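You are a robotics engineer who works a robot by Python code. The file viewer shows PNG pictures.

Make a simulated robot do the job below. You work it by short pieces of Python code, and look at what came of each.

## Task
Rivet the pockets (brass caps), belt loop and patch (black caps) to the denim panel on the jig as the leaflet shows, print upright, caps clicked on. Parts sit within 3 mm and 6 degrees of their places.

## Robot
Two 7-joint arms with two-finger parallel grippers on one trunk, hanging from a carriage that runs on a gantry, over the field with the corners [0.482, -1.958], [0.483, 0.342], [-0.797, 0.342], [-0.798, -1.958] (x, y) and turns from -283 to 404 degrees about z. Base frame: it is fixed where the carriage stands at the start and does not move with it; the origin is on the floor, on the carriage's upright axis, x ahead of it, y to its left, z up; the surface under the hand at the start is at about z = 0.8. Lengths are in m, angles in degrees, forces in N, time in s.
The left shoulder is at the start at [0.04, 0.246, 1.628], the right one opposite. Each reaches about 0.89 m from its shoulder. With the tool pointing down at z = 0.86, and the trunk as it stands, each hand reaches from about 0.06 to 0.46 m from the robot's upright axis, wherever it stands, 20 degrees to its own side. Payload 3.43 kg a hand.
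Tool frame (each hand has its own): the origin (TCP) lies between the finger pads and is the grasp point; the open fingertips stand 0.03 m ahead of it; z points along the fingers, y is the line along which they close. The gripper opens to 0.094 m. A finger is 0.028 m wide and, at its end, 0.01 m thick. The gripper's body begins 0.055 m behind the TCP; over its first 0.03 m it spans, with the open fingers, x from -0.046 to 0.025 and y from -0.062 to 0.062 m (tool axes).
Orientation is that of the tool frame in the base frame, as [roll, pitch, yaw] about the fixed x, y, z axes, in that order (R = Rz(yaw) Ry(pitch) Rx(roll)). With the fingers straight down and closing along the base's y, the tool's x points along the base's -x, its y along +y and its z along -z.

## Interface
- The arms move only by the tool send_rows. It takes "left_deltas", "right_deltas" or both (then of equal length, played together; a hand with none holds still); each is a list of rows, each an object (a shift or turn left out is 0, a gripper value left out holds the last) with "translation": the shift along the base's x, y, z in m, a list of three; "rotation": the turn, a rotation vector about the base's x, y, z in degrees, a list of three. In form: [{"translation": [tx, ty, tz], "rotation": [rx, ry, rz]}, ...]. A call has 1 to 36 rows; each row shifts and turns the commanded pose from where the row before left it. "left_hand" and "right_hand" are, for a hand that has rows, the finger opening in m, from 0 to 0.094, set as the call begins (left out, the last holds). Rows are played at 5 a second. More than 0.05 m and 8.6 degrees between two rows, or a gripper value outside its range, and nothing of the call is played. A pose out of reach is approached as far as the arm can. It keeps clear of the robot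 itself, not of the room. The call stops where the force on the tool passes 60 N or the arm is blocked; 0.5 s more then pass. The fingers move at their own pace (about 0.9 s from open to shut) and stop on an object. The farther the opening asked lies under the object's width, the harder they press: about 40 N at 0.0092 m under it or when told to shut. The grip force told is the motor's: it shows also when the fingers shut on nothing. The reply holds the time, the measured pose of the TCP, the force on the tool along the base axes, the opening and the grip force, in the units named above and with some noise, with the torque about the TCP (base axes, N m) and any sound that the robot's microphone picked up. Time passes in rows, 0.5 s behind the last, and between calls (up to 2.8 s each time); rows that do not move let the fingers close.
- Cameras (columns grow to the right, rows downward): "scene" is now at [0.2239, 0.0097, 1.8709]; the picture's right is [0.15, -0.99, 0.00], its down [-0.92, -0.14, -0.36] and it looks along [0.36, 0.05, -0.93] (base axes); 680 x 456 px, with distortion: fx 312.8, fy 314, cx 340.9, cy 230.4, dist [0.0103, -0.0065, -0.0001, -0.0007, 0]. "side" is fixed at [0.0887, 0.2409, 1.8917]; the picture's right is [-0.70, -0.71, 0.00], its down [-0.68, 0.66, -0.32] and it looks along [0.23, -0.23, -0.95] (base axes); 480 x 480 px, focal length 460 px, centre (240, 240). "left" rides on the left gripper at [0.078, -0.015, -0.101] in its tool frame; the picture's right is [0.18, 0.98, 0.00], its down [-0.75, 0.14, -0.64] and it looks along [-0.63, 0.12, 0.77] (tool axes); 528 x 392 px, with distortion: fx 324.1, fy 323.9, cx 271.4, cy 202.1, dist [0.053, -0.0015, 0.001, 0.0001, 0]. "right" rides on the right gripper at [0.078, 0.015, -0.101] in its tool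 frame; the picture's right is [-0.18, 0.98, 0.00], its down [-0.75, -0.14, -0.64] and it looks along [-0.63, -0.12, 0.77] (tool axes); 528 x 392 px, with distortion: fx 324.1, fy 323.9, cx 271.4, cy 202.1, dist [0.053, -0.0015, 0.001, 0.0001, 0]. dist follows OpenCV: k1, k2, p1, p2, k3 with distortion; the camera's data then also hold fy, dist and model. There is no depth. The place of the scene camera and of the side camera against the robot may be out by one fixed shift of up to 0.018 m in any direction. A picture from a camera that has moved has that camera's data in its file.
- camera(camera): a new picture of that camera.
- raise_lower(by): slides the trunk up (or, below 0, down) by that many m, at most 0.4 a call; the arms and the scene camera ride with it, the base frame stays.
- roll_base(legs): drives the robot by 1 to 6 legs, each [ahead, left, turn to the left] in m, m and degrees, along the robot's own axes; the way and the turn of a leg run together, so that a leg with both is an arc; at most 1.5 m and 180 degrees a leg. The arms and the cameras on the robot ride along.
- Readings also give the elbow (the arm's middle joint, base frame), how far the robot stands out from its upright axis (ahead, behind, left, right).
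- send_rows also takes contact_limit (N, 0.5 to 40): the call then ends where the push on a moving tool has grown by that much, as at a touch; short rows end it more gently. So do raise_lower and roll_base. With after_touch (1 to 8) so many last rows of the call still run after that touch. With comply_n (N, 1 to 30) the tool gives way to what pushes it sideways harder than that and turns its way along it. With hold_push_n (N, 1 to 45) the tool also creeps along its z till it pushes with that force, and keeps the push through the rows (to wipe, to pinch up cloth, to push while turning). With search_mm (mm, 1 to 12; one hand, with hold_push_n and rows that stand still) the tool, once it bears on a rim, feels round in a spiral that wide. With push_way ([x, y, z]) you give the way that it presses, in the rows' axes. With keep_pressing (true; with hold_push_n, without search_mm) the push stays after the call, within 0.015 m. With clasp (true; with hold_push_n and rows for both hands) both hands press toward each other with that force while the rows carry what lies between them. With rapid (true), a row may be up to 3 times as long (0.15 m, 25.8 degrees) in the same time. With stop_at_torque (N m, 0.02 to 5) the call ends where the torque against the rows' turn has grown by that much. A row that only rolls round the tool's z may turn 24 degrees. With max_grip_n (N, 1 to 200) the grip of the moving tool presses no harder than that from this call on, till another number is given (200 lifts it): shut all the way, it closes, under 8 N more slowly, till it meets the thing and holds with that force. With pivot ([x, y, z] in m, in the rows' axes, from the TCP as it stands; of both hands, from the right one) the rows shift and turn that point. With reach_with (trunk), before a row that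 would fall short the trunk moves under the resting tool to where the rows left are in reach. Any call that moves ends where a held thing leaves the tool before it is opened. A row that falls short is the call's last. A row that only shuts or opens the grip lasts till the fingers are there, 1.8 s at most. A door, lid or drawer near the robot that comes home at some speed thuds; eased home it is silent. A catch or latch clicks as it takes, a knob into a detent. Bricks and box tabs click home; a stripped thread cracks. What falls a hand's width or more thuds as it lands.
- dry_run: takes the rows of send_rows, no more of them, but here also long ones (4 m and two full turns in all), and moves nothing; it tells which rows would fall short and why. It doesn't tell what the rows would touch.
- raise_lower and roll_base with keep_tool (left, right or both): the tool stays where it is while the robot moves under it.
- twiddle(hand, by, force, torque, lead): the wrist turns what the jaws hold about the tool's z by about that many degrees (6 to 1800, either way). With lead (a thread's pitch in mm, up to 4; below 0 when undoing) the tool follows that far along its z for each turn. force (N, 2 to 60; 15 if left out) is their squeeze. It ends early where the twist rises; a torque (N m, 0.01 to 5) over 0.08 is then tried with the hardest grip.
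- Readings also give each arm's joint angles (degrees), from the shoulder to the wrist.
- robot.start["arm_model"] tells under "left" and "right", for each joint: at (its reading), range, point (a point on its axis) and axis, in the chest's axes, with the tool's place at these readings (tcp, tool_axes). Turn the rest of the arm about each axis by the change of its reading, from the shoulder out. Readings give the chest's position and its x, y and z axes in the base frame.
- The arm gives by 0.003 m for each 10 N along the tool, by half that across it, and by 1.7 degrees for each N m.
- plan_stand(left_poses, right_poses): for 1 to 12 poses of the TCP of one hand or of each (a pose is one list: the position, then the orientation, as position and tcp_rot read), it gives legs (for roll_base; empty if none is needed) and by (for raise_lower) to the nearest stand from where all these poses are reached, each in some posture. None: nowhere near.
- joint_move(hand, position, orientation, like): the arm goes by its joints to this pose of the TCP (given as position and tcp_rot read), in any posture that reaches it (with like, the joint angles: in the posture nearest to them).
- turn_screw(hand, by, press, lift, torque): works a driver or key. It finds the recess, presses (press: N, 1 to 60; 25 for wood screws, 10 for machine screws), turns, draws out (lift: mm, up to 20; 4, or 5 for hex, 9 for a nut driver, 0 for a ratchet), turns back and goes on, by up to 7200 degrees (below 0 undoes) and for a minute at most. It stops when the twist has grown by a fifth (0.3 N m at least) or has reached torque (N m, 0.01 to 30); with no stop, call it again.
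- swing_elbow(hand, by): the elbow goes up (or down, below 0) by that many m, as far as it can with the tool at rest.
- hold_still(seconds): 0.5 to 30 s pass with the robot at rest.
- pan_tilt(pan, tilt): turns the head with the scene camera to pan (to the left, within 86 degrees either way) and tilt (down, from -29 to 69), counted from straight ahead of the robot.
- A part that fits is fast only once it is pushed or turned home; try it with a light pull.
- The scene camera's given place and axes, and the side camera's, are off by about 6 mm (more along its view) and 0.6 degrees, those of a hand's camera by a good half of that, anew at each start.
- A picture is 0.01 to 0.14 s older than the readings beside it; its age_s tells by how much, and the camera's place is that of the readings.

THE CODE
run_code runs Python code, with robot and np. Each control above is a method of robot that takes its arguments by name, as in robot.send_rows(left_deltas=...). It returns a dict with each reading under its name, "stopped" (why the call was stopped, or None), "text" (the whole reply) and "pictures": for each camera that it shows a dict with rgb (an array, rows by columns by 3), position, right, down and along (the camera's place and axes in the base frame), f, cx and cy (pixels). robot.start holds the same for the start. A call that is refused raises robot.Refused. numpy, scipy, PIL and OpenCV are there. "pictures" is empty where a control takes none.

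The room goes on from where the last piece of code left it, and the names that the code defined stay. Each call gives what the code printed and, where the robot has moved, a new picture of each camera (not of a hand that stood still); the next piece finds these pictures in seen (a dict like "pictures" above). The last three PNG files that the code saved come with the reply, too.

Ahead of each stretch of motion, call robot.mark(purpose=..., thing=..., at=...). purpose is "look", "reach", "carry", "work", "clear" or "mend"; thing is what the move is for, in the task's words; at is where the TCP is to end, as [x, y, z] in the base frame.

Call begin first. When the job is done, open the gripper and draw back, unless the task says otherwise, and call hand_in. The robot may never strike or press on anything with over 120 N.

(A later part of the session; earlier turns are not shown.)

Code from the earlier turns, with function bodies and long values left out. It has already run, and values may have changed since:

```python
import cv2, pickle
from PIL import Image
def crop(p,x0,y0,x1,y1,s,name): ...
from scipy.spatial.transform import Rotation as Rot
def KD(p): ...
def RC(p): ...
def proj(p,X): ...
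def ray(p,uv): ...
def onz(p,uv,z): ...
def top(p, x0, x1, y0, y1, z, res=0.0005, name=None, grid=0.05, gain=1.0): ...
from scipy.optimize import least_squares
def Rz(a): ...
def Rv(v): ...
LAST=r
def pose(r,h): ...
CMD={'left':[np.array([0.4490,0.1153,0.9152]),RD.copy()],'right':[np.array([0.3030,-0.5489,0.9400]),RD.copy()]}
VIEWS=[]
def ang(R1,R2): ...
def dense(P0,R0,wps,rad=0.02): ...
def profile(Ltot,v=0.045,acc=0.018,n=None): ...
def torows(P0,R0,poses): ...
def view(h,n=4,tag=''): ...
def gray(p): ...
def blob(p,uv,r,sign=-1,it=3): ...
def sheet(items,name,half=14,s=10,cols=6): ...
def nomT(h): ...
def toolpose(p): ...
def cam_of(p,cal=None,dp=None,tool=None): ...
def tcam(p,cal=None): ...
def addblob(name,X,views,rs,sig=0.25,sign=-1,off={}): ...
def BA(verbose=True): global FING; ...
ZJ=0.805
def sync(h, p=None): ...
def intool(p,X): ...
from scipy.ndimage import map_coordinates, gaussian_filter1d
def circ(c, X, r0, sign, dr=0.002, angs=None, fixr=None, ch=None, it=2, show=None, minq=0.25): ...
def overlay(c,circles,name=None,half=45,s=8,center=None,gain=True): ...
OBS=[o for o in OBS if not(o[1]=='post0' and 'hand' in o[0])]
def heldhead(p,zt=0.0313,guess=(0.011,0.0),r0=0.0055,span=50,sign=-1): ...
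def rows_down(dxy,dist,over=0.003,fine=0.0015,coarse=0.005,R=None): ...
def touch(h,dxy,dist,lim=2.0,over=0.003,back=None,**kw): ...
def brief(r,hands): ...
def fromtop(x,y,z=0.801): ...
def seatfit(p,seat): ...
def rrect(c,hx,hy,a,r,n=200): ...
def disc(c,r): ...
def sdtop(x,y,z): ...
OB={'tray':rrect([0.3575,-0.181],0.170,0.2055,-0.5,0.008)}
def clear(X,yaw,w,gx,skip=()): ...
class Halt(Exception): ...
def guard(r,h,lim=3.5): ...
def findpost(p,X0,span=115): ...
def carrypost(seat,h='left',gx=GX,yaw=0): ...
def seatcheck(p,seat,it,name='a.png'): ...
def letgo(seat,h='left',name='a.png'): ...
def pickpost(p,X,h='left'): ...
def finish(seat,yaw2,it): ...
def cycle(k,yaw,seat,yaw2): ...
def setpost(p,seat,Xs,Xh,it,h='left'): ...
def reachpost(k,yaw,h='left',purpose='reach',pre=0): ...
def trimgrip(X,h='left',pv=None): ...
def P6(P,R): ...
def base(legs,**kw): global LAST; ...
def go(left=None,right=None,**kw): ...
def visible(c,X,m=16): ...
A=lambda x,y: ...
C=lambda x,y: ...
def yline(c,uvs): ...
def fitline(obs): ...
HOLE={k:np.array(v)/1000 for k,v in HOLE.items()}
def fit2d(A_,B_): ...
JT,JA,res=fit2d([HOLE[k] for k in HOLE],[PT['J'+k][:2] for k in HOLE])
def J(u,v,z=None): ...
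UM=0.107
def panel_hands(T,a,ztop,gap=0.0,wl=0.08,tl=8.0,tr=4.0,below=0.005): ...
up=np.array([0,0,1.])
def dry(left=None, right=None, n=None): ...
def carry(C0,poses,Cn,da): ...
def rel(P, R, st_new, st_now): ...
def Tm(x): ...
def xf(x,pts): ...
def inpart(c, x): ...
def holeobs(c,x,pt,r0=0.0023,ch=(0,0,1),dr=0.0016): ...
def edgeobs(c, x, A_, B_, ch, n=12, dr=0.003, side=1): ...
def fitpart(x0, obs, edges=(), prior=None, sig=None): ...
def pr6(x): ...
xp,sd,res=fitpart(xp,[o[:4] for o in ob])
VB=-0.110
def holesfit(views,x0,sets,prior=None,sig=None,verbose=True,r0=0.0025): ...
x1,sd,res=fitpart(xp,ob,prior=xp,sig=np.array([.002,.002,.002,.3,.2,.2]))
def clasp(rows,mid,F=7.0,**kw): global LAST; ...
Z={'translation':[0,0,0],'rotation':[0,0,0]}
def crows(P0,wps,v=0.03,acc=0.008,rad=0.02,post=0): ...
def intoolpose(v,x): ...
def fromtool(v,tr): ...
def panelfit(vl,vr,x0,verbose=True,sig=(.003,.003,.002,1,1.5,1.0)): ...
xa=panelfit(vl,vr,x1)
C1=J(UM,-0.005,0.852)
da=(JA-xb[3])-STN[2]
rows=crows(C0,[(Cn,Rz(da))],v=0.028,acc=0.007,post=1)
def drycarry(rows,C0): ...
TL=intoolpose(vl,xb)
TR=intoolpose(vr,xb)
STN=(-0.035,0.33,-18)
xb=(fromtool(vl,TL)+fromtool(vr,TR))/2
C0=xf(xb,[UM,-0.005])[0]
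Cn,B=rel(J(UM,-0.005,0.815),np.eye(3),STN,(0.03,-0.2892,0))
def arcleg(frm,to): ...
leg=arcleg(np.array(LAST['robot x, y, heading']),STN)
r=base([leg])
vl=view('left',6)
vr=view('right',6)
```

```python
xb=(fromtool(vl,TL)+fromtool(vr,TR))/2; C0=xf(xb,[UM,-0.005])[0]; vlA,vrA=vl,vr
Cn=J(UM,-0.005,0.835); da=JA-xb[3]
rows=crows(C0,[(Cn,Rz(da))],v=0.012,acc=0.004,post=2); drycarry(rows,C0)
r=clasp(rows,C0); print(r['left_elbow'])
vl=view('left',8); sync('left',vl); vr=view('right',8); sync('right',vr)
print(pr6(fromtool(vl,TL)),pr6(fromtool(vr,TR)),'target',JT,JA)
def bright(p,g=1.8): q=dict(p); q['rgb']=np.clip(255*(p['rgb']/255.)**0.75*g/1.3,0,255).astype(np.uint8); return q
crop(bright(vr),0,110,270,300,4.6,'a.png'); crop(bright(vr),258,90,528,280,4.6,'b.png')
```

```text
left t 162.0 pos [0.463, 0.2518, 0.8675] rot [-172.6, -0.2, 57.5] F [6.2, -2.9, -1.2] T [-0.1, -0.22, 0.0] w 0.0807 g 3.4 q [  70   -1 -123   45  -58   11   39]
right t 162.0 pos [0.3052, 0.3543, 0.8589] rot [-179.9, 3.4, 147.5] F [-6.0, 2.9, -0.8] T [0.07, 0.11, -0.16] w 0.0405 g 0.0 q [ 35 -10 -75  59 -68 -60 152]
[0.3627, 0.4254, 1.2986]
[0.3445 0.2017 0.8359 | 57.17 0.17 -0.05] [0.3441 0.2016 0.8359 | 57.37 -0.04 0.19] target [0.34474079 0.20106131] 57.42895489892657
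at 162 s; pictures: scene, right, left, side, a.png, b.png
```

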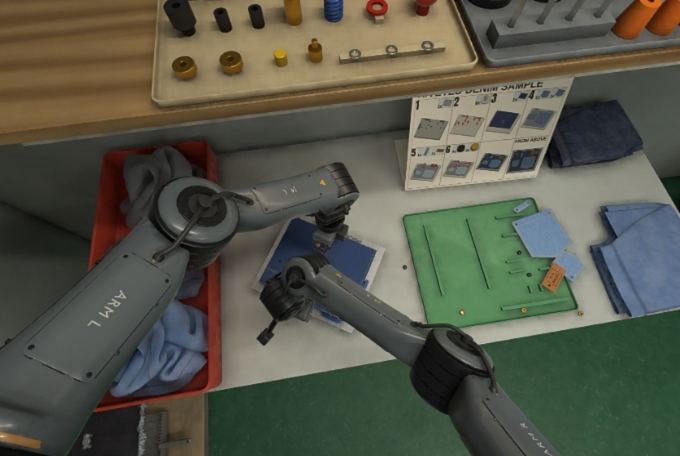

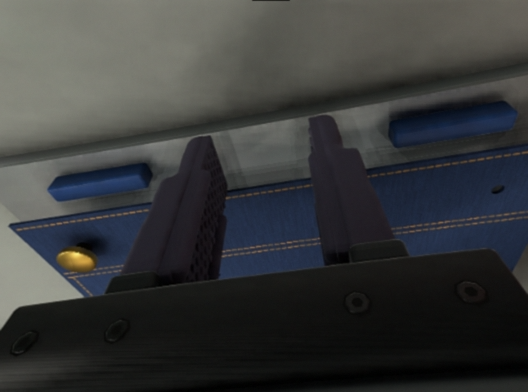

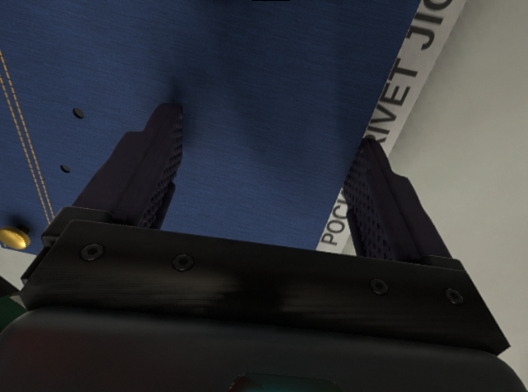

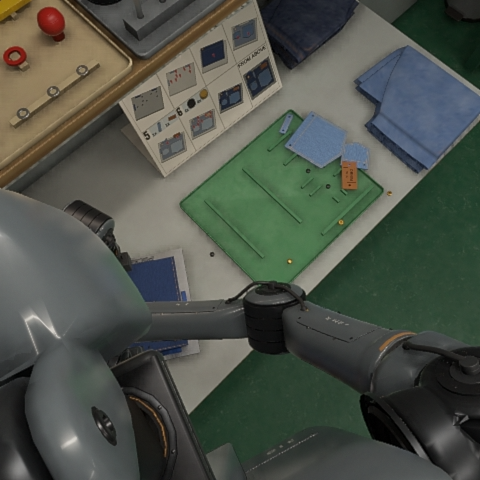

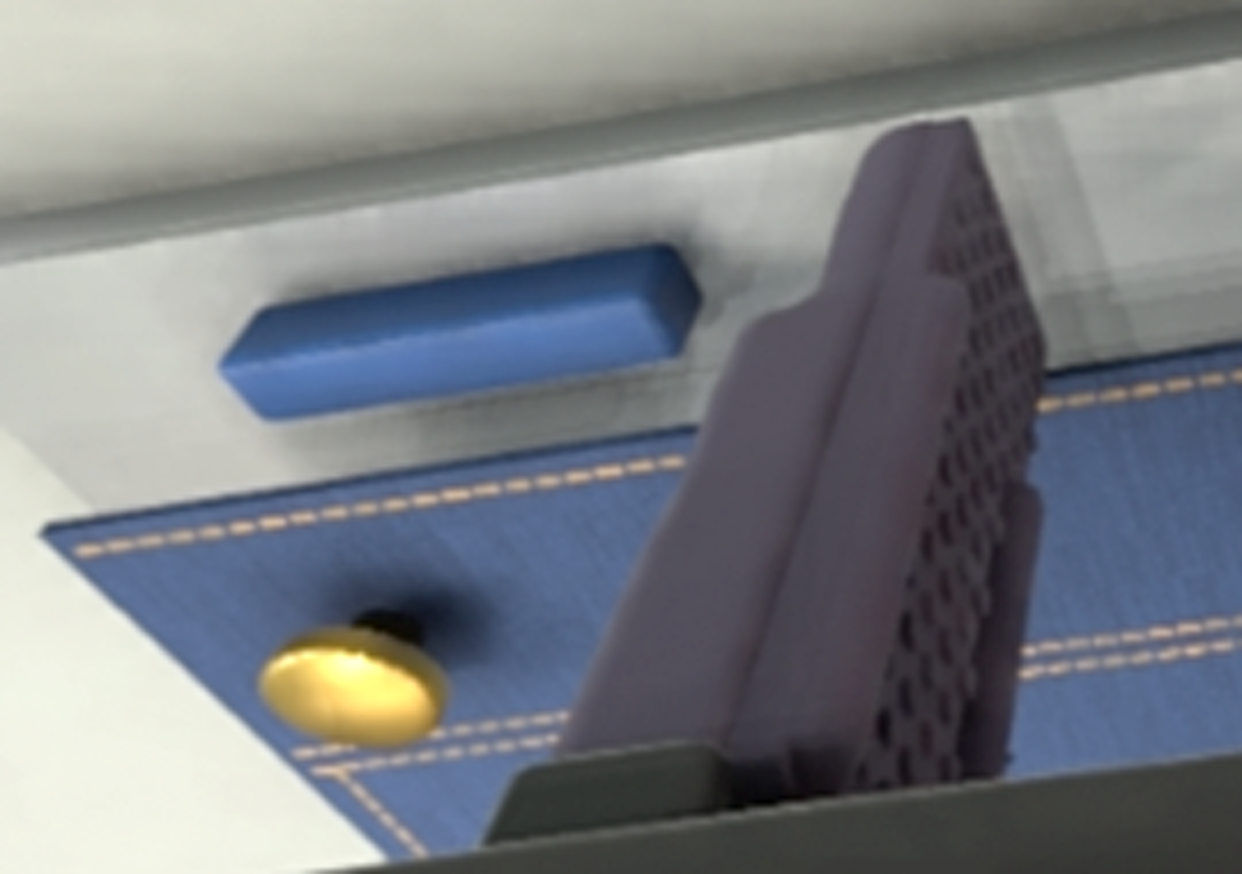

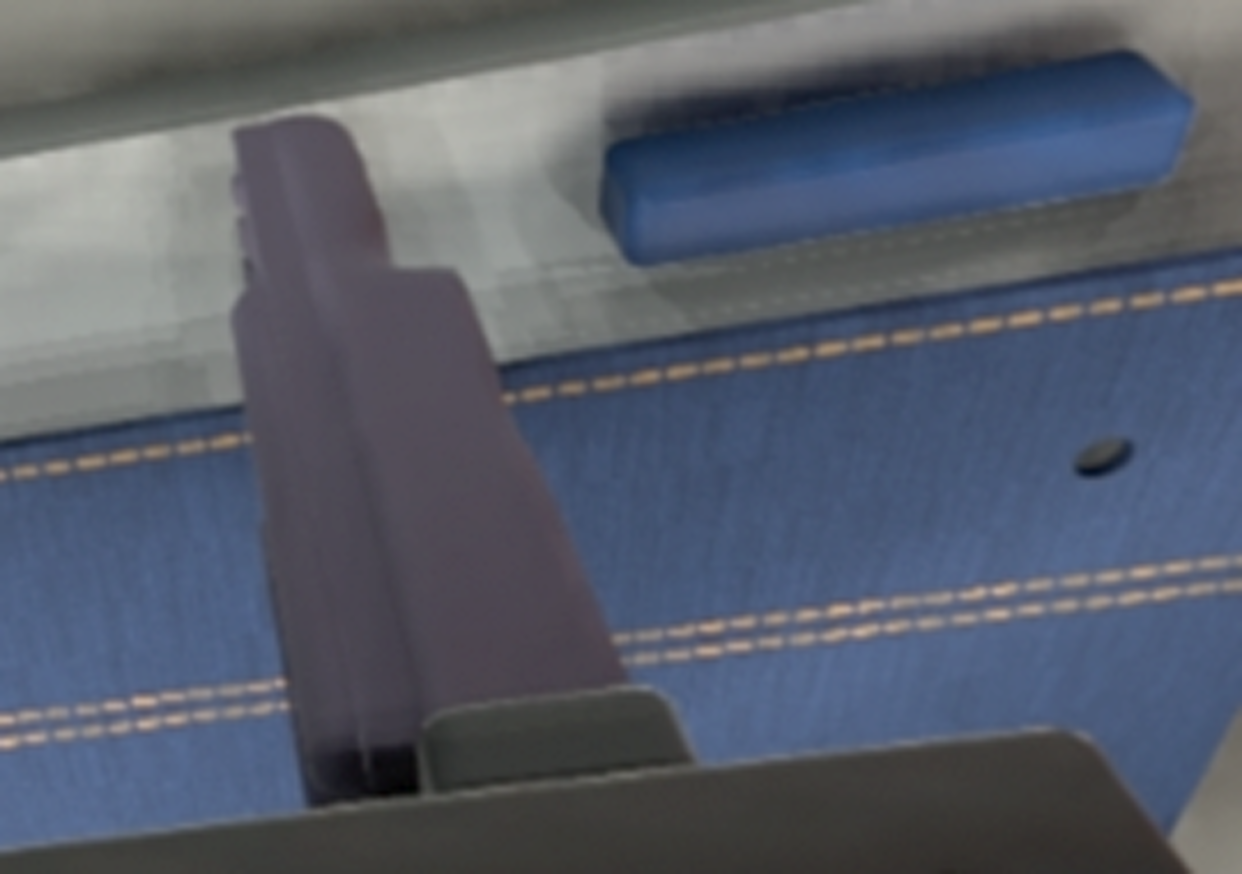

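```python
XJ=np.r_[JT,ZJ,JA,0,0]
def raybox(o,d,lo,hi):
    a=np.zeros(len(d)); b=np.full(len(d),0.5)
    D=lambda t:np.linalg.norm(np.maximum(np.maximum(lo-(o+d*t[:,None]),(o+d*t[:,None])-hi),0),axis=1)
    for i in range(45):
        m1=a+(b-a)*.382; m2=a+(b-a)*.618; k=D(m1)<D(m2); b=np.where(k,m2,b); a=np.where(k,a,m1)
    return D((a+b)/2)
def silh(c,lo,hi,r):
    S_=np.array([[x,y,z] for x in (-1,0,1) for y in (-1,0,1) for z in (-1,0,1) if x or y or z],float); S_/=np.linalg.norm(S_,axis=1,keepdims=True)
    Cn=np.array([[x,y,z] for x in (lo[0]+r,hi[0]-r) for y in (lo[1]+r,hi[1]-r) for z in (lo[2]+r,hi[2]-r)])
    t=np.linspace(0,1,9)[:,None]; Pn=(Cn[:,None]+r*S_[None]).reshape(-1,3)
    # hull in undistorted coordinates, then densify
    n=(Pn-c['position'])@RC(c).T
    if n[:,2].min()<0.02: return None
    hh=cv2.convexHull((n[:,:2]/n[:,2:]*1000).astype(np.float32))[:,0]/1000.; Q=[];N=[]; cen=hh.mean(0)
    for i in range(len(hh)):
        A_,B_=hh[i],hh[(i+1)%len(hh)]; L=np.linalg.norm(B_-A_)*324
        if L<4: continue
        nn=np.array([(B_-A_)[1],-(B_-A_)[0]])/np.linalg.norm(B_-A_); nn*=np.sign(nn@(A_-cen))
        for s in np.arange(1.5,L-1.0,2.0)/L: Q.append(A_+(B_-A_)*s); N.append(nn)
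    Q=np.array(Q); return proj(c,np.c_[Q,np.ones(len(Q))]@RC(c)+c['position']),np.array(N)
def fencepts(c,box,r=0.001,dr=4):
    s=silh(c,np.array(box[:3]),np.array(box[3:]),r)
    if s is None: return np.zeros((0,2))
    uv,N=s; im=c['rgb'].astype(float); out=[]; rr=np.arange(-dr-2,dr+2,0.1)
    for p_,n in zip(uv,N):
        if not(6<p_[0]<521 and 6<p_[1]<385): continue
        P_=p_+rr[:,None]*n; col=np.stack([map_coordinates(im[...,k],[P_[:,1],P_[:,0]],order=1,mode='nearest') for k in range(3)],1)
        ci,co=col[:8].mean(0),col[-8:].mean(0)
        if ci[2]<1.6*ci[0]+4 or co[2]>1.12*co[0] or co[1]<45: continue
        g=gaussian_filter1d(col[:,:2].mean(1),6,order=1,mode='nearest'); i=np.argmax(g)
        if 15<i<len(rr)-15 and g[i]>0.7: out.append(p_+rr[i]*n)
    return np.array(out).reshape(-1,2)
def boxres(c,uv,box,r): return raybox(c['position'],ray(c,uv),np.array(box[:3])+r,np.array(box[3:])-r)-r
FB={'TL':[0.005,0.101,-0.0,0.055,0.109,0.008],'TR':[0.17,0.101,-0.0,0.22,0.109,0.008],'SD':[-0.032,-0.026,0,-0.024,0.034,0.008]}
for k,f_ in (('TL','fence1'),('TR','fence0'),('SD','fence2')):
    L=(OB[f_]-JT)@Rz(JA)[:2,:2]; print(k,L.min(0).round(4),L.max(0).round(4)); 
    FB[k]=[L[:,0].min()+.001,L[:,1].min()+.001,0,L[:,0].max()-.001,L[:,1].max()-.001,0.008]
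bav=[v for v in VIEWS[:49] if sum(1 for o in OBS if o[0] is v and o[1][0]=='J')>=1]; print([v['id'] for v in bav])
FR=0.001
for rep in range(2):
  for k in FB:
    data=[(inpart(cam_of(v),XJ),v['id']) for v in bav]; data=[(c,fencepts(c,FB[k],FR,4 if rep==0 else 2),i) for c,i in data]; data=[d for d in data if len(d[1])>12]
    def f(x): return np.concatenate([boxres(c,uv,[x[0],x[1],0,x[2],x[3],x[4]],FR) for c,uv,i in data])/0.0002
    b=FB[k]; o=least_squares(f,[b[0],b[1],b[3],b[4],b[5]],x_scale=.001,loss='cauchy',diff_step=None)
    FB[k]=[o.x[0],o.x[1],0,o.x[2],o.x[3],o.x[4]]; print(k,np.round(o.x*1000,2),[(d[2],len(d[1])) for d in data],'rms',np.round(np.median(np.abs(o.fun))*.2,3))
```

```text
TL [-0.0036  0.1006] [0.0488 0.1114]
TR [0.1659 0.1005] [0.2185 0.1111]
SD [-0.0341 -0.0268] [-0.0239  0.0355]
[0, 1, 2, 4, 5, 6, 9, 18, 19, 20, 24, 25, 26, 36, 37, 38]
TL [ -1.96 101.28  47.43 110.66  11.72] [(18, 37), (20, 15), (24, 123), (25, 83), (26, 88), (36, 94), (37, 100), (38, 100)] rms 0.116
TR [167.61 101.14 216.68 110.35  11.49] [(9, 77), (24, 33), (25, 26), (26, 27)] rms 0.057
SD [-33.62 -24.75 -24.26  34.94  11.38] [(0, 68), (1, 56), (2, 22), (18, 138), (19, 130), (20, 134), (25, 46), (26, 14), (36, 41)] rms 0.074
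TL [ -2.12 101.31  47.33 110.65  12.02] [(18, 38), (20, 19), (24, 124), (25, 149), (26, 148), (36, 101), (37, 113), (38, 113)] rms 0.119
TR [167.6  101.14 216.69 110.46  11.46] [(9, 66), (24, 34), (25, 26), (26, 25)] rms 0.056
SD [-33.61 -24.69 -24.29  34.9   11.57] [(0, 87), (1, 109), (2, 63), (18, 142), (19, 160), (20, 162), (24, 43), (25, 43), (26, 48), (36, 43), (37, 13), (38, 14)] rms 0.084
at 162 s; pictures: none, as the robot has not moved
```

```python
DATA={k:[d for d in [(inpart(cam_of(v),XJ),fencepts(inpart(cam_of(v),XJ),FB[k],0.0015,2)) for v in bav] if len(d[1])>12] for k in FB}
def mk(x): return {'TL':[x[0],x[1],0,x[0]+x[6],x[1]+x[7],x[8]],'TR':[x[2],x[3],0,x[2]+x[6],x[3]+x[7],x[8]],'SD':[x[4]-x[7],x[5],0,x[4],x[5]+x[9],x[8]]}
def f(x):
    B=mk(x); return np.concatenate([boxres(c,uv,B[k],x[10]) for k in B for c,uv in DATA[k]])/0.0002
o=least_squares(f,[-.002,.101,.167,.101,-.024,-.025,.05,.01,.012,.06,.0015],x_scale=.001,loss='cauchy',max_nfev=12); print(np.round(o.x*1000,2),np.median(np.abs(o.fun))*.2)
FB=mk(o.x); FR=o.x[10]
# stitch lines of the panel, from the first hover pictures (panel at rest)
def ridge(c,x,A_,B_,n=8,dr=0.002,half=0.004):
    q=inpart(c,x); g=c['rgb'].astype(float)@np.array([1,0.6,-0.3]); A_=np.array(A_,float);B_=np.array(B_,float); d=(B_-A_)/np.linalg.norm(B_-A_); nrm=np.array([-d[1],d[0]]); rr=np.arange(-dr,dr,0.00005); out=[]
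    for s in np.linspace(0,1,n):
        pr=0
        for o_ in np.linspace(-half,half,15):
            P_=A_+(B_-A_)*s+d*o_+rr[:,None]*nrm; uv=proj(q,np.c_[P_,np.zeros(len(rr))]); pr=pr+map_coordinates(g,[uv[:,1],uv[:,0]],order=3,mode='nearest',prefilter=False)
        pr=gaussian_filter1d(pr/15,5,mode='nearest'); i=np.argmax(pr)
        if 3<i<len(rr)-4 and pr[i]-pr.min()>12: out.append(np.r_[A_+(B_-A_)*s+rr[i]*nrm,0])
    out=np.array(out).reshape(-1,3); return proj(q,out),out
vlH,vrH=VIEWS[49],VIEWS[50]
for v,segs in ((vrH,(((-0.012,.096),(0.05,.096)),((0.16,.096),(0.225,.096)),((0.17,.0555),(0.225,.0555)))),(vlH,(((0.0,.096),(0.03,.096)),))):
    for A_,B_ in segs:
        uv,E=ridge(cam_of(v),xp,A_,B_,dr=0.003); print(v['hand'],np.round(E[:,1]*1000,2))
a=top(inpart(cam_of(vrH),xp),-0.03,0.245,0.0,0.11,0,0.0003,None,grid=0.01,gain=1.6)
xb=(fromtool(vl,TL)+fromtool(vr,TR))/2
b=top(inpart(cam_of(vr),xb),-0.03,0.245,0.0,0.11,0,0.0003,None,grid=0.01,gain=1.6)
d=top(inpart(cam_of(vl),xb),-0.03,0.245,0.0,0.11,0,0.0003,None,grid=0.01,gain=1.6)
Image.fromarray(np.hstack([a,b,d])).save('a.png')
```

```text
[ -2.48 101.16 166.98 101.06 -24.18 -24.86  49.84   9.66  12.11  59.85
   2.1 ] 0.06598583428920755
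right [97.3  97.2  97.25 97.15 97.25 97.2  97.2 ]
right [97.   97.   96.95 96.95 96.95 96.9  96.9  96.9 ]
right [55.05 55.   55.05 55.   54.9  54.9  54.95]
left [96.55 96.7  96.7  96.65 96.65 96.7  96.75 96.7 ]
at 162 s; pictures: a.png
```

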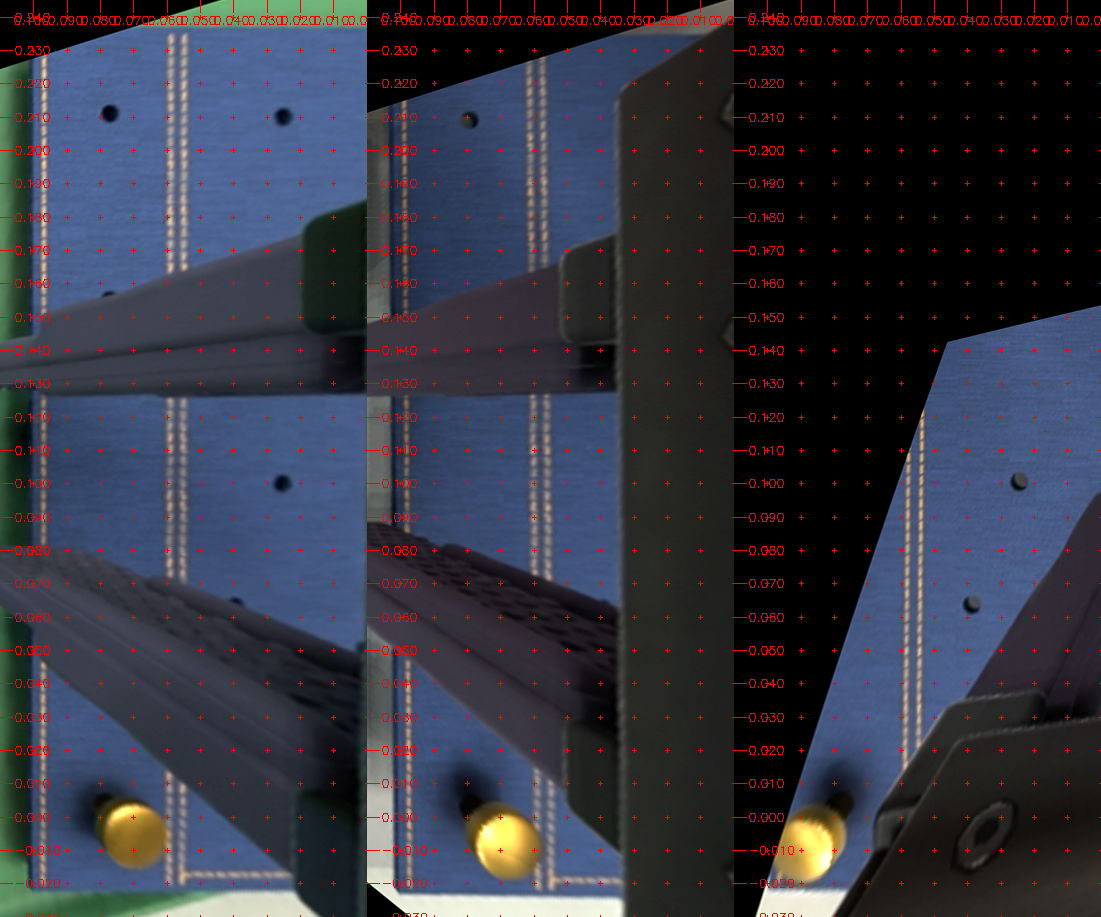

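```python
def shift(c,dp):
    q=dict(c); M=Rv(dp[3:]); q['position']=c['P']+dp[:3]+M@(c['position']-c['P'])
    for k in ('right','down','along'): q[k]=M@c[k]
    return q
def holeobs2(c,x,pt,r0=0.0026):
    best=None
    for ch in ((-1,0,1),(0,0,1)):
        try: o=holeobs(c,x,pt,r0=r0,ch=ch)
        except Exception: continue
        sc=o[2]-abs(o[1]-r0)*1500
        if best is None or sc>best[0]: best=(sc,o)
    return best[1]
def panel_joint(vl,vr,x0,fences=True,verbose=True,reps=3):
    C={'left':cam_of(vl),'right':cam_of(vr)}; x=np.array(x0,float); dp={'left':np.zeros(6),'right':np.zeros(6)}
    for rep in range(reps):
        cc={h:shift(C[h],dp[h]) for h in C}; ob=[]; ed=[]; fe=[]
        for h,ks in (('left',('p1','l2')),('right',('t2',))):
            for k in ks:
                uv,rr,q=holeobs2(cc[h],x,HOLE[k])
                if verbose and rep==reps-1: print(h,k,np.round(uv,1),round(rr,5),round(q,2))
                if q>0.6: ob.append((h,HOLE[k],uv))
        R_=[('right',(-0.012,.097),(0.04,.097)),('right',(0.095,.097),(0.12,.097)),('right',(0.16,.097),(0.205,.097))]
        if rep>0: R_+=[('right',(0.172,.055),(0.22,.055)),('right',(0.172,.059),(0.22,.059)),('right',(0.085,.055),(0.12,.055)),('right',(0.085,.059),(0.12,.059)),('left',(0.025,.055),(0.10,.055)),('left',(0.025,.059),(0.10,.059))]
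        for h,A_,B_ in R_:
            uv,E=ridge(cc[h],x,A_,B_,n=5,dr=0.003 if A_[1]>0.09 else 0.0016)
            if len(uv): ed.append((h,np.array(A_),np.array(B_),uv,0.00025))
        for h,A_,B_,side in (('left',(0.04,VB),(0.075,VB),1),('left',(0.13,VB),(0.16,VB),1),('right',(0.237,0.034),(0.237,0.045),1),('right',(-0.023,0.05),(-0.023,0.09),-1)):
            try: uv,E=edgeobs(cc[h],x,A_,B_,(-1,-0.3,0.6),side=side,n=5); ed.append((h,np.array(A_),np.array(B_),uv,0.0003))
            except Exception: pass
        if fences:
            for k in ('TL','TR'): fe.append((k,fencepts(inpart(cc['right'],XJ),FB[k],FR,3)))
        def f(y,det=False):
            x=y[:6]; d={'left':y[6:12],'right':y[12:18]}; cc={h:shift(C[h],d[h]) for h in C}; R=[]
            R.append(np.concatenate([(proj(cc[h],xf(x,pt))[0]-uv)/0.3 for h,pt,uv in ob]))
            for h,A_,B_,uv,s in ed:
                X=onz(inpart(cc[h],x),uv,0)[:,:2]; dd=(B_-A_)/np.linalg.norm(B_-A_); R.append(((X-A_)@[-dd[1],dd[0]])/s)
            for k,uv in fe: R.append(boxres(inpart(cc['right'],XJ),uv,FB[k],FR)/0.0006)
            R.append(d['left']/([.0005]*3+[.1]*3)); R.append(d['right']/([.0008]*3+[.2]*3)); R.append((x-x0)/[.004,.004,.003,1,1.5,2])
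            return R if det else np.concatenate(R)
        o=least_squares(f,np.r_[x,dp['left'],dp['right']],x_scale=np.tile([.001]*3+[.1]*3,3),loss='soft_l1',f_scale=1.5,max_nfev=12)
        x=o.x[:6]; dp={'left':o.x[6:12],'right':o.x[12:]}
    sd=np.sqrt(np.diag(np.linalg.pinv(o.jac.T@o.jac)))
    if verbose:
        print(pr6(x),'sd',np.round(sd[:6]*[1e3,1e3,1e3,1,1,1],2))
        for h in dp: print(h,np.round(dp[h]*[1e3,1e3,1e3,1,1,1],2))
        print([ (len(a),round(float(np.mean(a)),1),round(float(np.std(a)),1)) for a in f(o.x,True)])
        for k in ('c1','l1','p1','t2','p2'): print(k,'offset u,v,height mm',np.round(Rz(-JA)@(xf(x,HOLE[k])[0]-J(*HOLE[k]))*1000,1))
    return x,dp
xb,dp=panel_joint(vl,vr,xb)
```

```text
left p1 [ 78.2 112.8] 0.00254 1.0
left l2 [ 64.8 168.4] 0.00268 1.0
right t2 [497.4 189.1] 0.00266 1.0
[0.3444 0.2022 0.8359 | 56.97 -0.70 0.51] sd [0.22 0.22 0.4  0.11 0.2  0.14]
left [ 0.44  0.27 -0.32 -0.04 -0.01  0.01]
right [ 0.77  0.62 -0.64  0.2  -0.18 -0.09]
[(6, 0.1, 0.6), (5, 0.0, 0.2), (5, -0.1, 0.1), (5, 0.1, 0.1), (5, -0.1, 0.1), (5, -0.1, 0.1), (5, -0.1, 0.2), (5, -0.0, 0.2), (5, -0.1, 0.2), (5, 0.0, 0.2), (4, 0.4, 0.2), (5, -1.8, 3.0), (1, 1.6, 0.0), (5, -0.1, 0.2), (76, -0.1, 0.2), (13, -0.2, 0.1), (6, 0.1, 0.5), (6, 0.1, 0.8), (6, -0.1, 0.3)]
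c1 offset u,v,height mm [ 0.8  0.9 24.9]
l1 offset u,v,height mm [ 1.5  0.4 23.3]
p1 offset u,v,height mm [ 1.   0.1 23.7]
t2 offset u,v,height mm [ 1.4 -0.8 22.1]
p2 offset u,v,height mm [ 1.  -0.8 22.8]
at 162 s; pictures: none, as the robot has not moved
```

```python
def corr(x,du,dv,ztop,mid=(UM,-0.005)):
    t,R=Tm(x); C0=xf(x,mid)[0]; Cn=J(mid[0]+du,mid[1]+dv,ztop); return C0,Cn,Rz(JA)@R.T
def relpose(vl,vr,x,dp):
    out=[]
    for v,h in ((vl,'left'),(vr,'right')):
        c=cam_of(v); P=c['P']+dp[h][:3]; Rr_=Rv(dp[h][3:])@c['R']; t,R=Tm(x); out.append((Rr_.T@(t-P),Rr_.T@R))
    return out
TL,TR=relpose(vl,vr,xb,dp)
C0,Cn,dR=corr(xb,0.0002,-0.0003,0.828); print(Cn-C0,np.degrees(Rot.from_matrix(dR).as_rotvec()))
r=clasp(crows(C0,[(Cn,dR)],v=0.003,acc=0.002,post=2),C0)
vl=view('left',8); sync('left',vl); vr=view('right',8); sync('right',vr)
x0=(fromtool(vl,TL)+fromtool(vr,TR))/2; print(pr6(x0))
xb,dp=panel_joint(vl,vr,x0)
```

```text
[-9.56254911e-06 -6.41456021e-04 -7.00946067e-03] [0.80592443 0.31472647 0.45730749]
left t 163.4 pos [0.4639, 0.2519, 0.858] rot [-172.2, -0.6, 58.1] F [5.7, -2.6, -0.8] T [-0.09, -0.19, -0.01] w 0.0808 g 3.6 q [  68   -3 -124   41  -58   12   38]
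right t 163.4 pos [0.3035, 0.3526, 0.8527] rot [179.5, 3.1, 148.0] F [-5.2, 3.3, -0.4] T [0.08, 0.16, -0.17] w 0.0405 g 0.1 q [ 35  -9 -76  59 -66 -59 150]
[0.3441 0.2000 0.8280 | 57.64 -0.25 0.19]
left p1 [ 78.1 112.6] 0.00258 1.0
left l2 [ 64.8 168.1] 0.00268 1.0
right t2 [497.2 188.5] 0.00264 1.0
[0.3452 0.2009 0.8279 | 57.61 -0.34 0.18] sd [0.22 0.27 0.4  0.11 0.19 0.14]
left [ 0.49  0.4  -0.12 -0.02 -0.01 -0.02]
right [ 1.71  1.2  -0.28  0.16 -0.11 -0.1 ]
[(6, 0.1, 0.6), (5, 0.0, 0.2), (5, -0.1, 0.1), (5, 0.0, 0.1), (5, -0.1, 0.2), (5, -0.1, 0.1), (5, -0.1, 0.1), (5, -0.0, 0.2), (5, -0.1, 0.1), (5, 0.1, 0.1), (4, 0.3, 0.1), (5, -0.7, 1.6), (1, 1.3, 0.0), (5, -0.1, 0.1), (66, -0.1, 0.2), (6, -0.1, 0.1), (6, 0.2, 0.5), (6, 0.5, 1.0), (6, 0.1, 0.1)]
c1 offset u,v,height mm [ 0.1 -0.5 16.9]
l1 offset u,v,height mm [-0.2 -0.3 16.2]
p1 offset u,v,height mm [ 0.  -0.1 16.5]
t2 offset u,v,height mm [-0.1  0.2 15.8]
p2 offset u,v,height mm [ 0.   0.2 16.1]
at 163 s; pictures: scene, right, left, side
```

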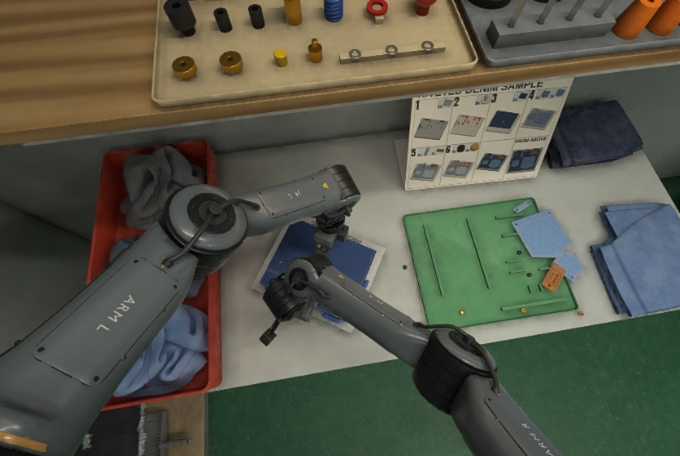

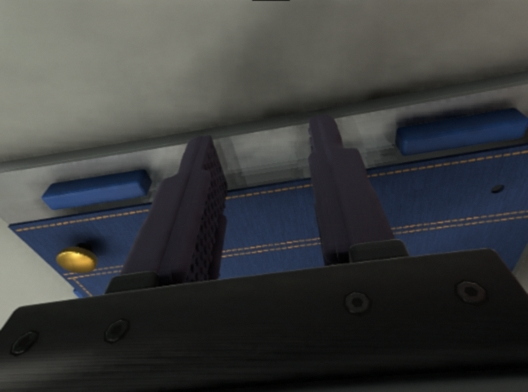

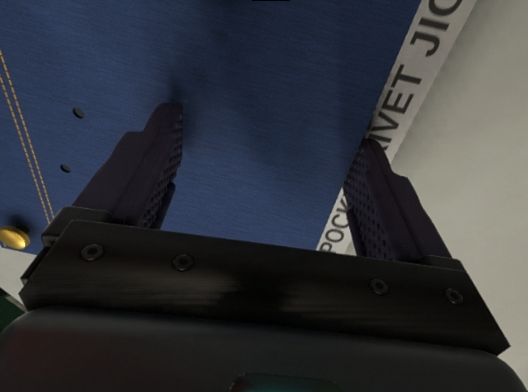

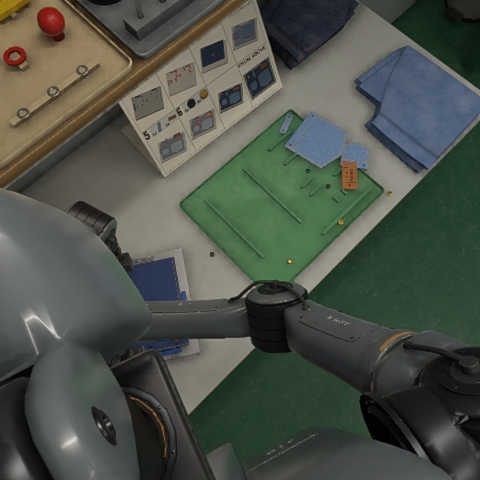

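```python
TL,TR=relpose(vl,vr,xb,dp)
C0=xf(xb,[UM,-0.005])[0]; Cn=C0+[0,0,-0.0062]+Rz(JA)@[0.0002,0,0]
r=clasp(crows(C0,[(Cn,Rz(-0.08))],v=0.0016,acc=0.002,post=3),C0)
print(r.get('left_mean force'),r.get('right_mean force'))
vl=view('left',8); sync('left',vl); vr=view('right',8); sync('right',vr)
x0=(fromtool(vl,TL)+fromtool(vr,TR))/2; print(pr6(x0))
xb,dp=panel_joint(vl,vr,x0)
def holeshots(items,name,half=10,s=14):
    Image.fromarray(np.hstack([overlay(c,[(X,r_)],half=half,s=s) for c,X,r_ in items])).save(name)
holeshots([(shift(cam_of(v),dp[v['hand']]),xf(xb,HOLE[k])[0],0.0026) for v,k in ((vl,'p1'),(vl,'l2'),(vr,'t2'))],'a.png')
```

```text
left t 165.1 pos [0.4637, 0.2511, 0.8518] rot [-172.2, -0.5, 58.1] F [6.3, -3.6, -0.3] T [-0.14, -0.19, 0.01] w 0.0808 g 3.5 q [  67   -4 -125   39  -58   13   38]
right t 165.1 pos [0.3044, 0.3536, 0.8457] rot [179.5, 3.1, 148.0] F [-6.7, 3.1, 0.1] T [0.11, 0.16, -0.09] w 0.0405 g 0.2 q [ 34  -9 -77  58 -64 -58 149]
[6.3, -3.38, -0.44] [-6.73, 3.66, -0.63]
[0.3445 0.2006 0.8217 | 57.66 -0.36 0.27]
Traceback (most recent call last):
  File "code57", line 41, in panel_joint
    o=least_squares(f,np.r_[x,dp['left'],dp['right']],x_scale=np.tile([.001]*3+[.1]*3,3),loss='soft_l1',f_scale=1.5,max_nfev=12)
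  File "code57", line 38, in f
    for k,uv in fe: R.append(boxres(inpart(cc['right'],XJ),uv,FB[k],FR)/0.0006)
                             ~~~~~~^^^^^^^^^^^^^^^^^^^^^^^^^^^^^^^^^^^^
  File "code55", line 35, in boxres
    def boxres(c,uv,box,r): return raybox(c['position'],ray(c,uv),np.array(box[:3])+r,np.array(box[3:])-r)-r
                                                        ~~~^^^^^^
  File "code2", line 29, in ray
    n=cv2.undistortPoints(uv.reshape(-1,1,2),K,D).reshape(-1,2)
      ~~~~~~~~~~~~~~~~~~~^^^^^^^^^^^^^^^^^^^^^^^^
cv2.error: OpenCV(4.12.0) /io/opencv/modules/calib3d/src/undistort.dispatch.cpp:347: error: (-215:Assertion failed) CV_IS_MAT(_src) && CV_IS_MAT(_dst) && (_src->rows == 1 || _src->cols == 1) && (_dst->rows == 1 || _dst->cols == 1) && _src->cols + _src->rows - 1 == _dst->rows + _dst->cols - 1 && (CV_MAT_TYPE(_src->type) == CV_32FC2 || CV_MAT_TYPE(_src->type) == CV_64FC2) && (CV_MAT_TYPE(_dst->type) == CV_32FC2 || CV_MAT_TYPE(_dst->type) == CV_64FC2) in function 'cvUndistortPointsInternal'
at 165 s; pictures: scene, right, left, side
```

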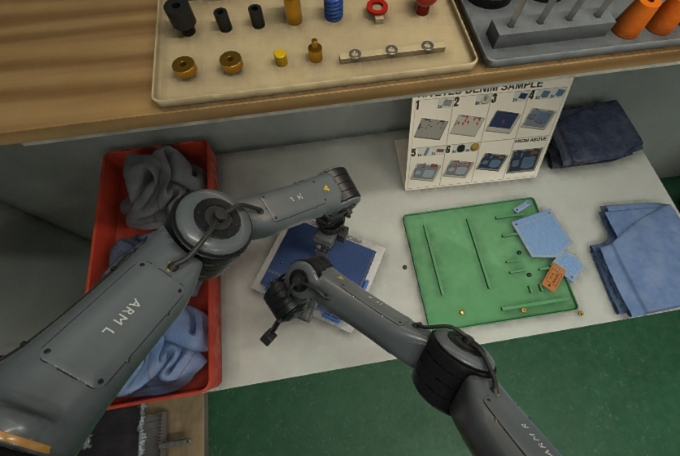

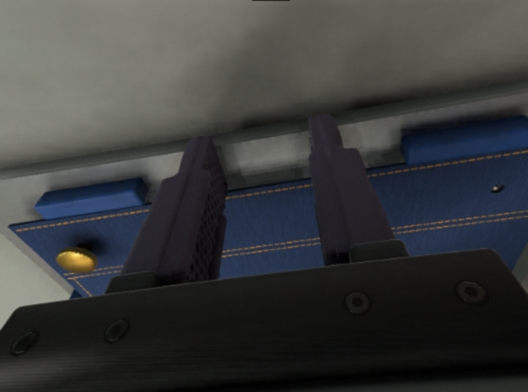

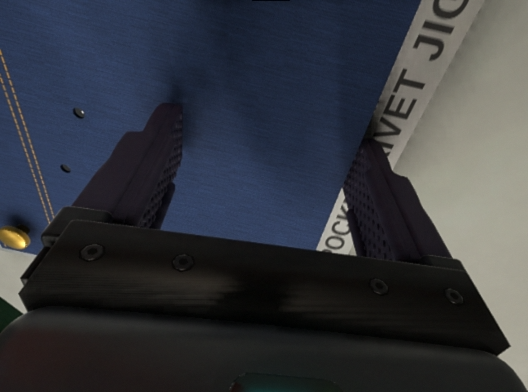

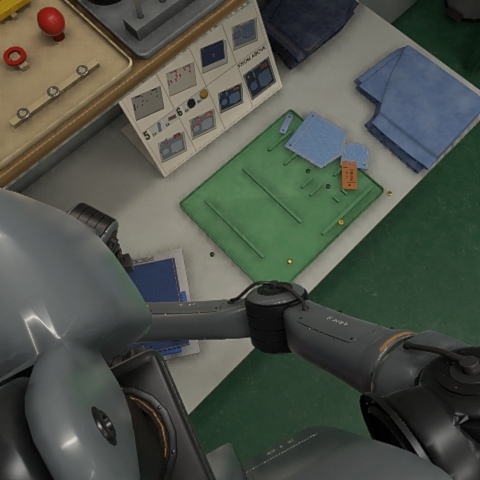

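```python
_boxres=boxres
def boxres(c,uv,box,r): return _boxres(c,uv,box,r) if len(uv) else np.zeros(1)
xb,dp=panel_joint(vl,vr,x0)
def holeshots(items,name,half=10,s=14):
    Image.fromarray(np.hstack([overlay(c,[(X,r_),(Y,0.0017)],half=half,s=s) for c,X,r_,Y in items])).save(name)
holeshots([(shift(cam_of(v),dp[v['hand']]),xf(xb,HOLE[k])[0],0.0026,J(*HOLE[k],ZJ+0.0075)) for v,k in ((vl,'p1'),(vl,'l2'),(vr,'t2'))],'a.png',s=20)
```

```text
left p1 [ 78.4 112.6] 0.00262 0.97
left l2 [ 65.1 168.1] 0.00247 1.0
right t2 [497.1 188.3] 0.00269 0.86
[0.3454 0.2011 0.8216 | 57.89 -0.35 0.53] sd [0.24 0.36 0.43 0.1  0.18 0.11]
left [ 0.75  0.8  -0.06 -0.07  0.03  0.04]
right [-0.05  0.39 -0.85 -0.1   0.08  0.23]
[(6, 0.2, 0.8), (5, -0.1, 0.2), (5, -0.1, 0.1), (5, 0.1, 0.1), (5, -0.1, 0.1), (5, -0.1, 0.2), (5, -0.1, 0.2), (5, -0.1, 0.2), (5, -0.0, 0.3), (5, -0.0, 0.3), (4, 1.0, 0.2), (5, -1.0, 1.3), (1, 0.9, 0.0), (5, -0.1, 0.1), (56, 0.1, 0.6), (39, 0.2, 0.2), (6, 0.5, 0.8), (6, 0.1, 0.7), (6, 0.1, 0.1)]
c1 offset u,v,height mm [ 0.4 -0.5 10.6]
l1 offset u,v,height mm [-0.3  0.   9.5]
p1 offset u,v,height mm [0.2 0.3 9.5]
t2 offset u,v,height mm [-0.2  1.2  8.2]
p2 offset u,v,height mm [0.2 1.2 8.5]
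at 165 s; pictures: a.png
```

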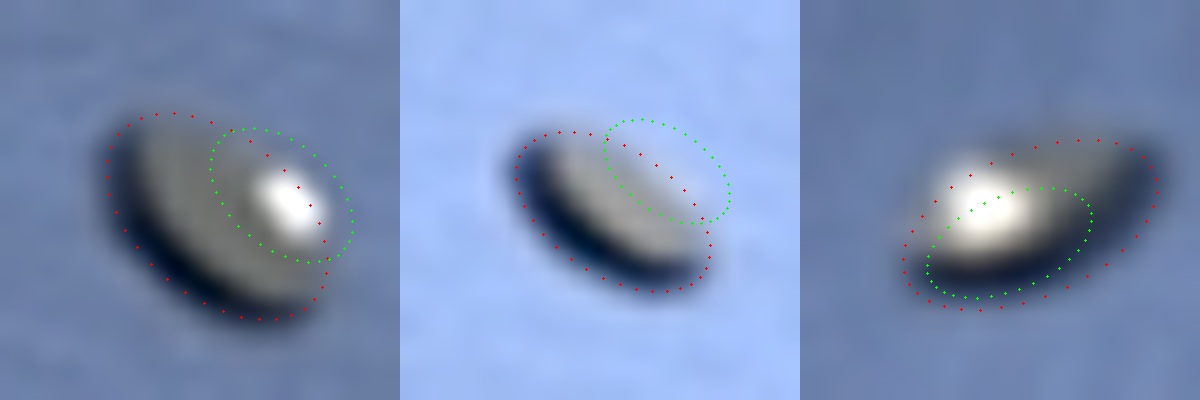

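```python
C0=xf(x0,[UM,-0.005])[0]; Cn=C0+[0,0,-0.0035]
r=clasp(crows(C0,[(Cn,Rz(-0.15))],v=0.001,acc=0.002,post=3),C0)
print(r.get('left_mean force'),r.get('right_mean force'))
vl=view('left',8); sync('left',vl); vr=view('right',8); sync('right',vr)
x0=(fromtool(vl,TL)+fromtool(vr,TR))/2; print(pr6(x0))
holeshots([(cam_of(v),xf(x0,HOLE[k])[0],0.0026,J(*HOLE[k],ZJ+0.0075)) for v,k in ((vl,'p1'),(vl,'l2'),(vr,'t2'))],'a.png',s=20)
```

```text
left t 166.7 pos [0.464, 0.2511, 0.8491] rot [-172.1, -0.6, 58.0] F [6.3, -2.8, -0.3] T [-0.09, -0.18, 0.0] w 0.0807 g 3.2 q [  67   -4 -125   38  -58   14   37]
right t 166.7 pos [0.306, 0.3529, 0.8433] rot [179.4, 3.1, 148.1] F [-5.9, 2.5, -0.4] T [0.08, 0.13, -0.14] w 0.0405 g 0.7 q [ 35  -9 -77  57 -63 -58 148]
[6.21, -2.98, -0.38] [-6.22, 3.22, -0.36]
[0.3453 0.2004 0.8193 | 57.68 -0.36 0.24]
at 167 s; pictures: scene, left, side, a.png
```

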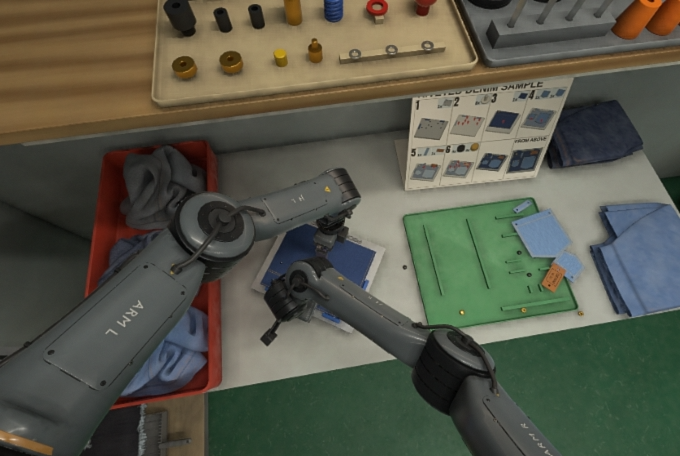

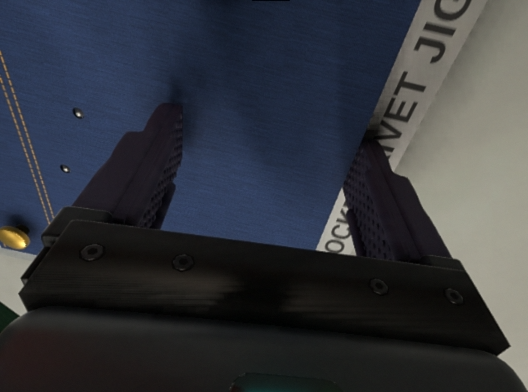

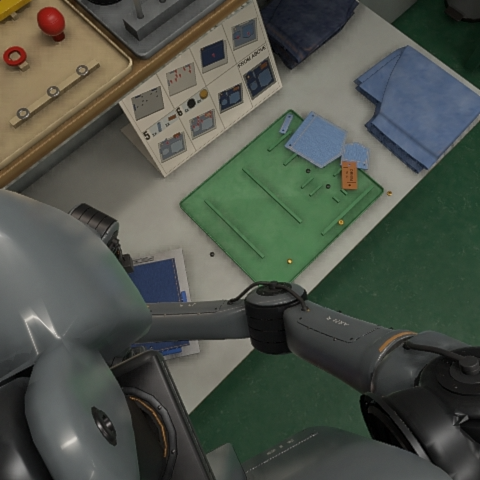

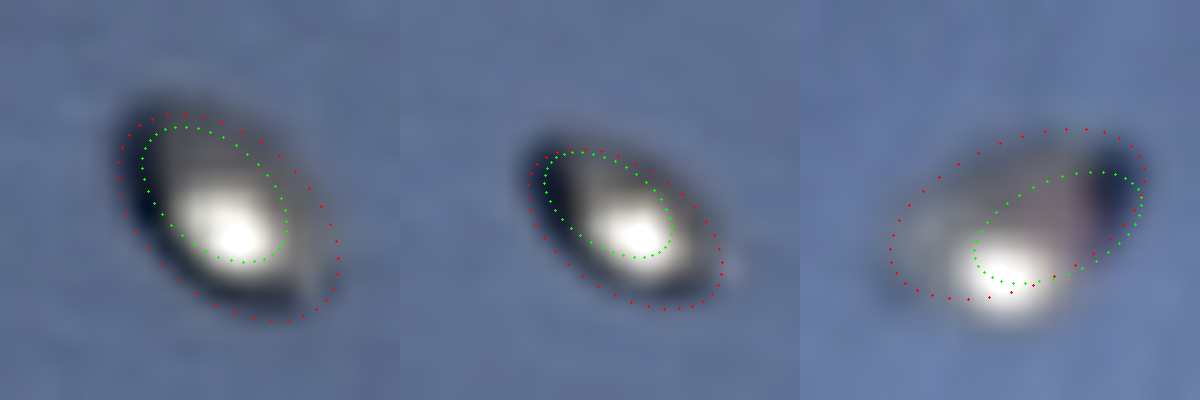

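```python
C0=xf(x0,[UM,-0.005])[0]
r=clasp(crows(C0,[(C0+[0,0,-0.002],None)],v=0.001,acc=0.002,post=1),C0)
Vd=Rz(JA)@[0,1,0]; Ud=Rz(JA)@[1,0,0]
PL,RL=CMD['left']; PR,RR=CMD['right']
robot.mark(purpose="clear",thing="denim panel on the posts",at=list(map(float,PR+0.007*Vd+0.06*up)))
r=go(left=[(PL-0.007*Vd,None)],right=[(PR+0.007*Vd,None)],v=0.003,acc=0.003)
vl=view('left',4); sync('left',vl); vr=view('right',4); sync('right',vr)
crop(bright(vl),0,0,528,300,2.4,'a.png'); crop(bright(vr),0,60,528,320,2.4,'b.png')
```

```text
left t 167.7 pos [0.4639, 0.251, 0.8488] rot [-172.3, -0.7, 58.0] F [6.5, -2.2, 2.6] T [-0.23, -0.27, 0.07] w 0.0811 g 2.9 q [  67   -4 -125   38  -58   13   38]
right t 167.7 pos [0.3061, 0.353, 0.8431] rot [179.7, 3.0, 148.1] F [-8.1, 3.0, 6.8] T [-0.04, 0.27, -0.18] w 0.0403 g 0.5 q [ 35 -10 -77  57 -63 -58 148]
left t 168.9 pos [0.4659, 0.2512, 0.8495] rot [-171.7, -0.4, 57.9] F [-10.5, 7.9, 16.8] T [-0.2, -0.23, 0.03] w 0.0781 g 0.1 q [  66   -6 -126   34  -58   16   36]
right t 168.9 pos [0.3011, 0.3563, 0.8415] rot [179.7, 3.7, 148.3] F [2.9, -0.3, 2.4] T [-0.14, 0.01, 0.07] w 0.0405 g 0.0 q [ 34  -9 -78  58 -63 -59 149]
at 169 s; pictures: scene, right, side, a.png, b.png
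```

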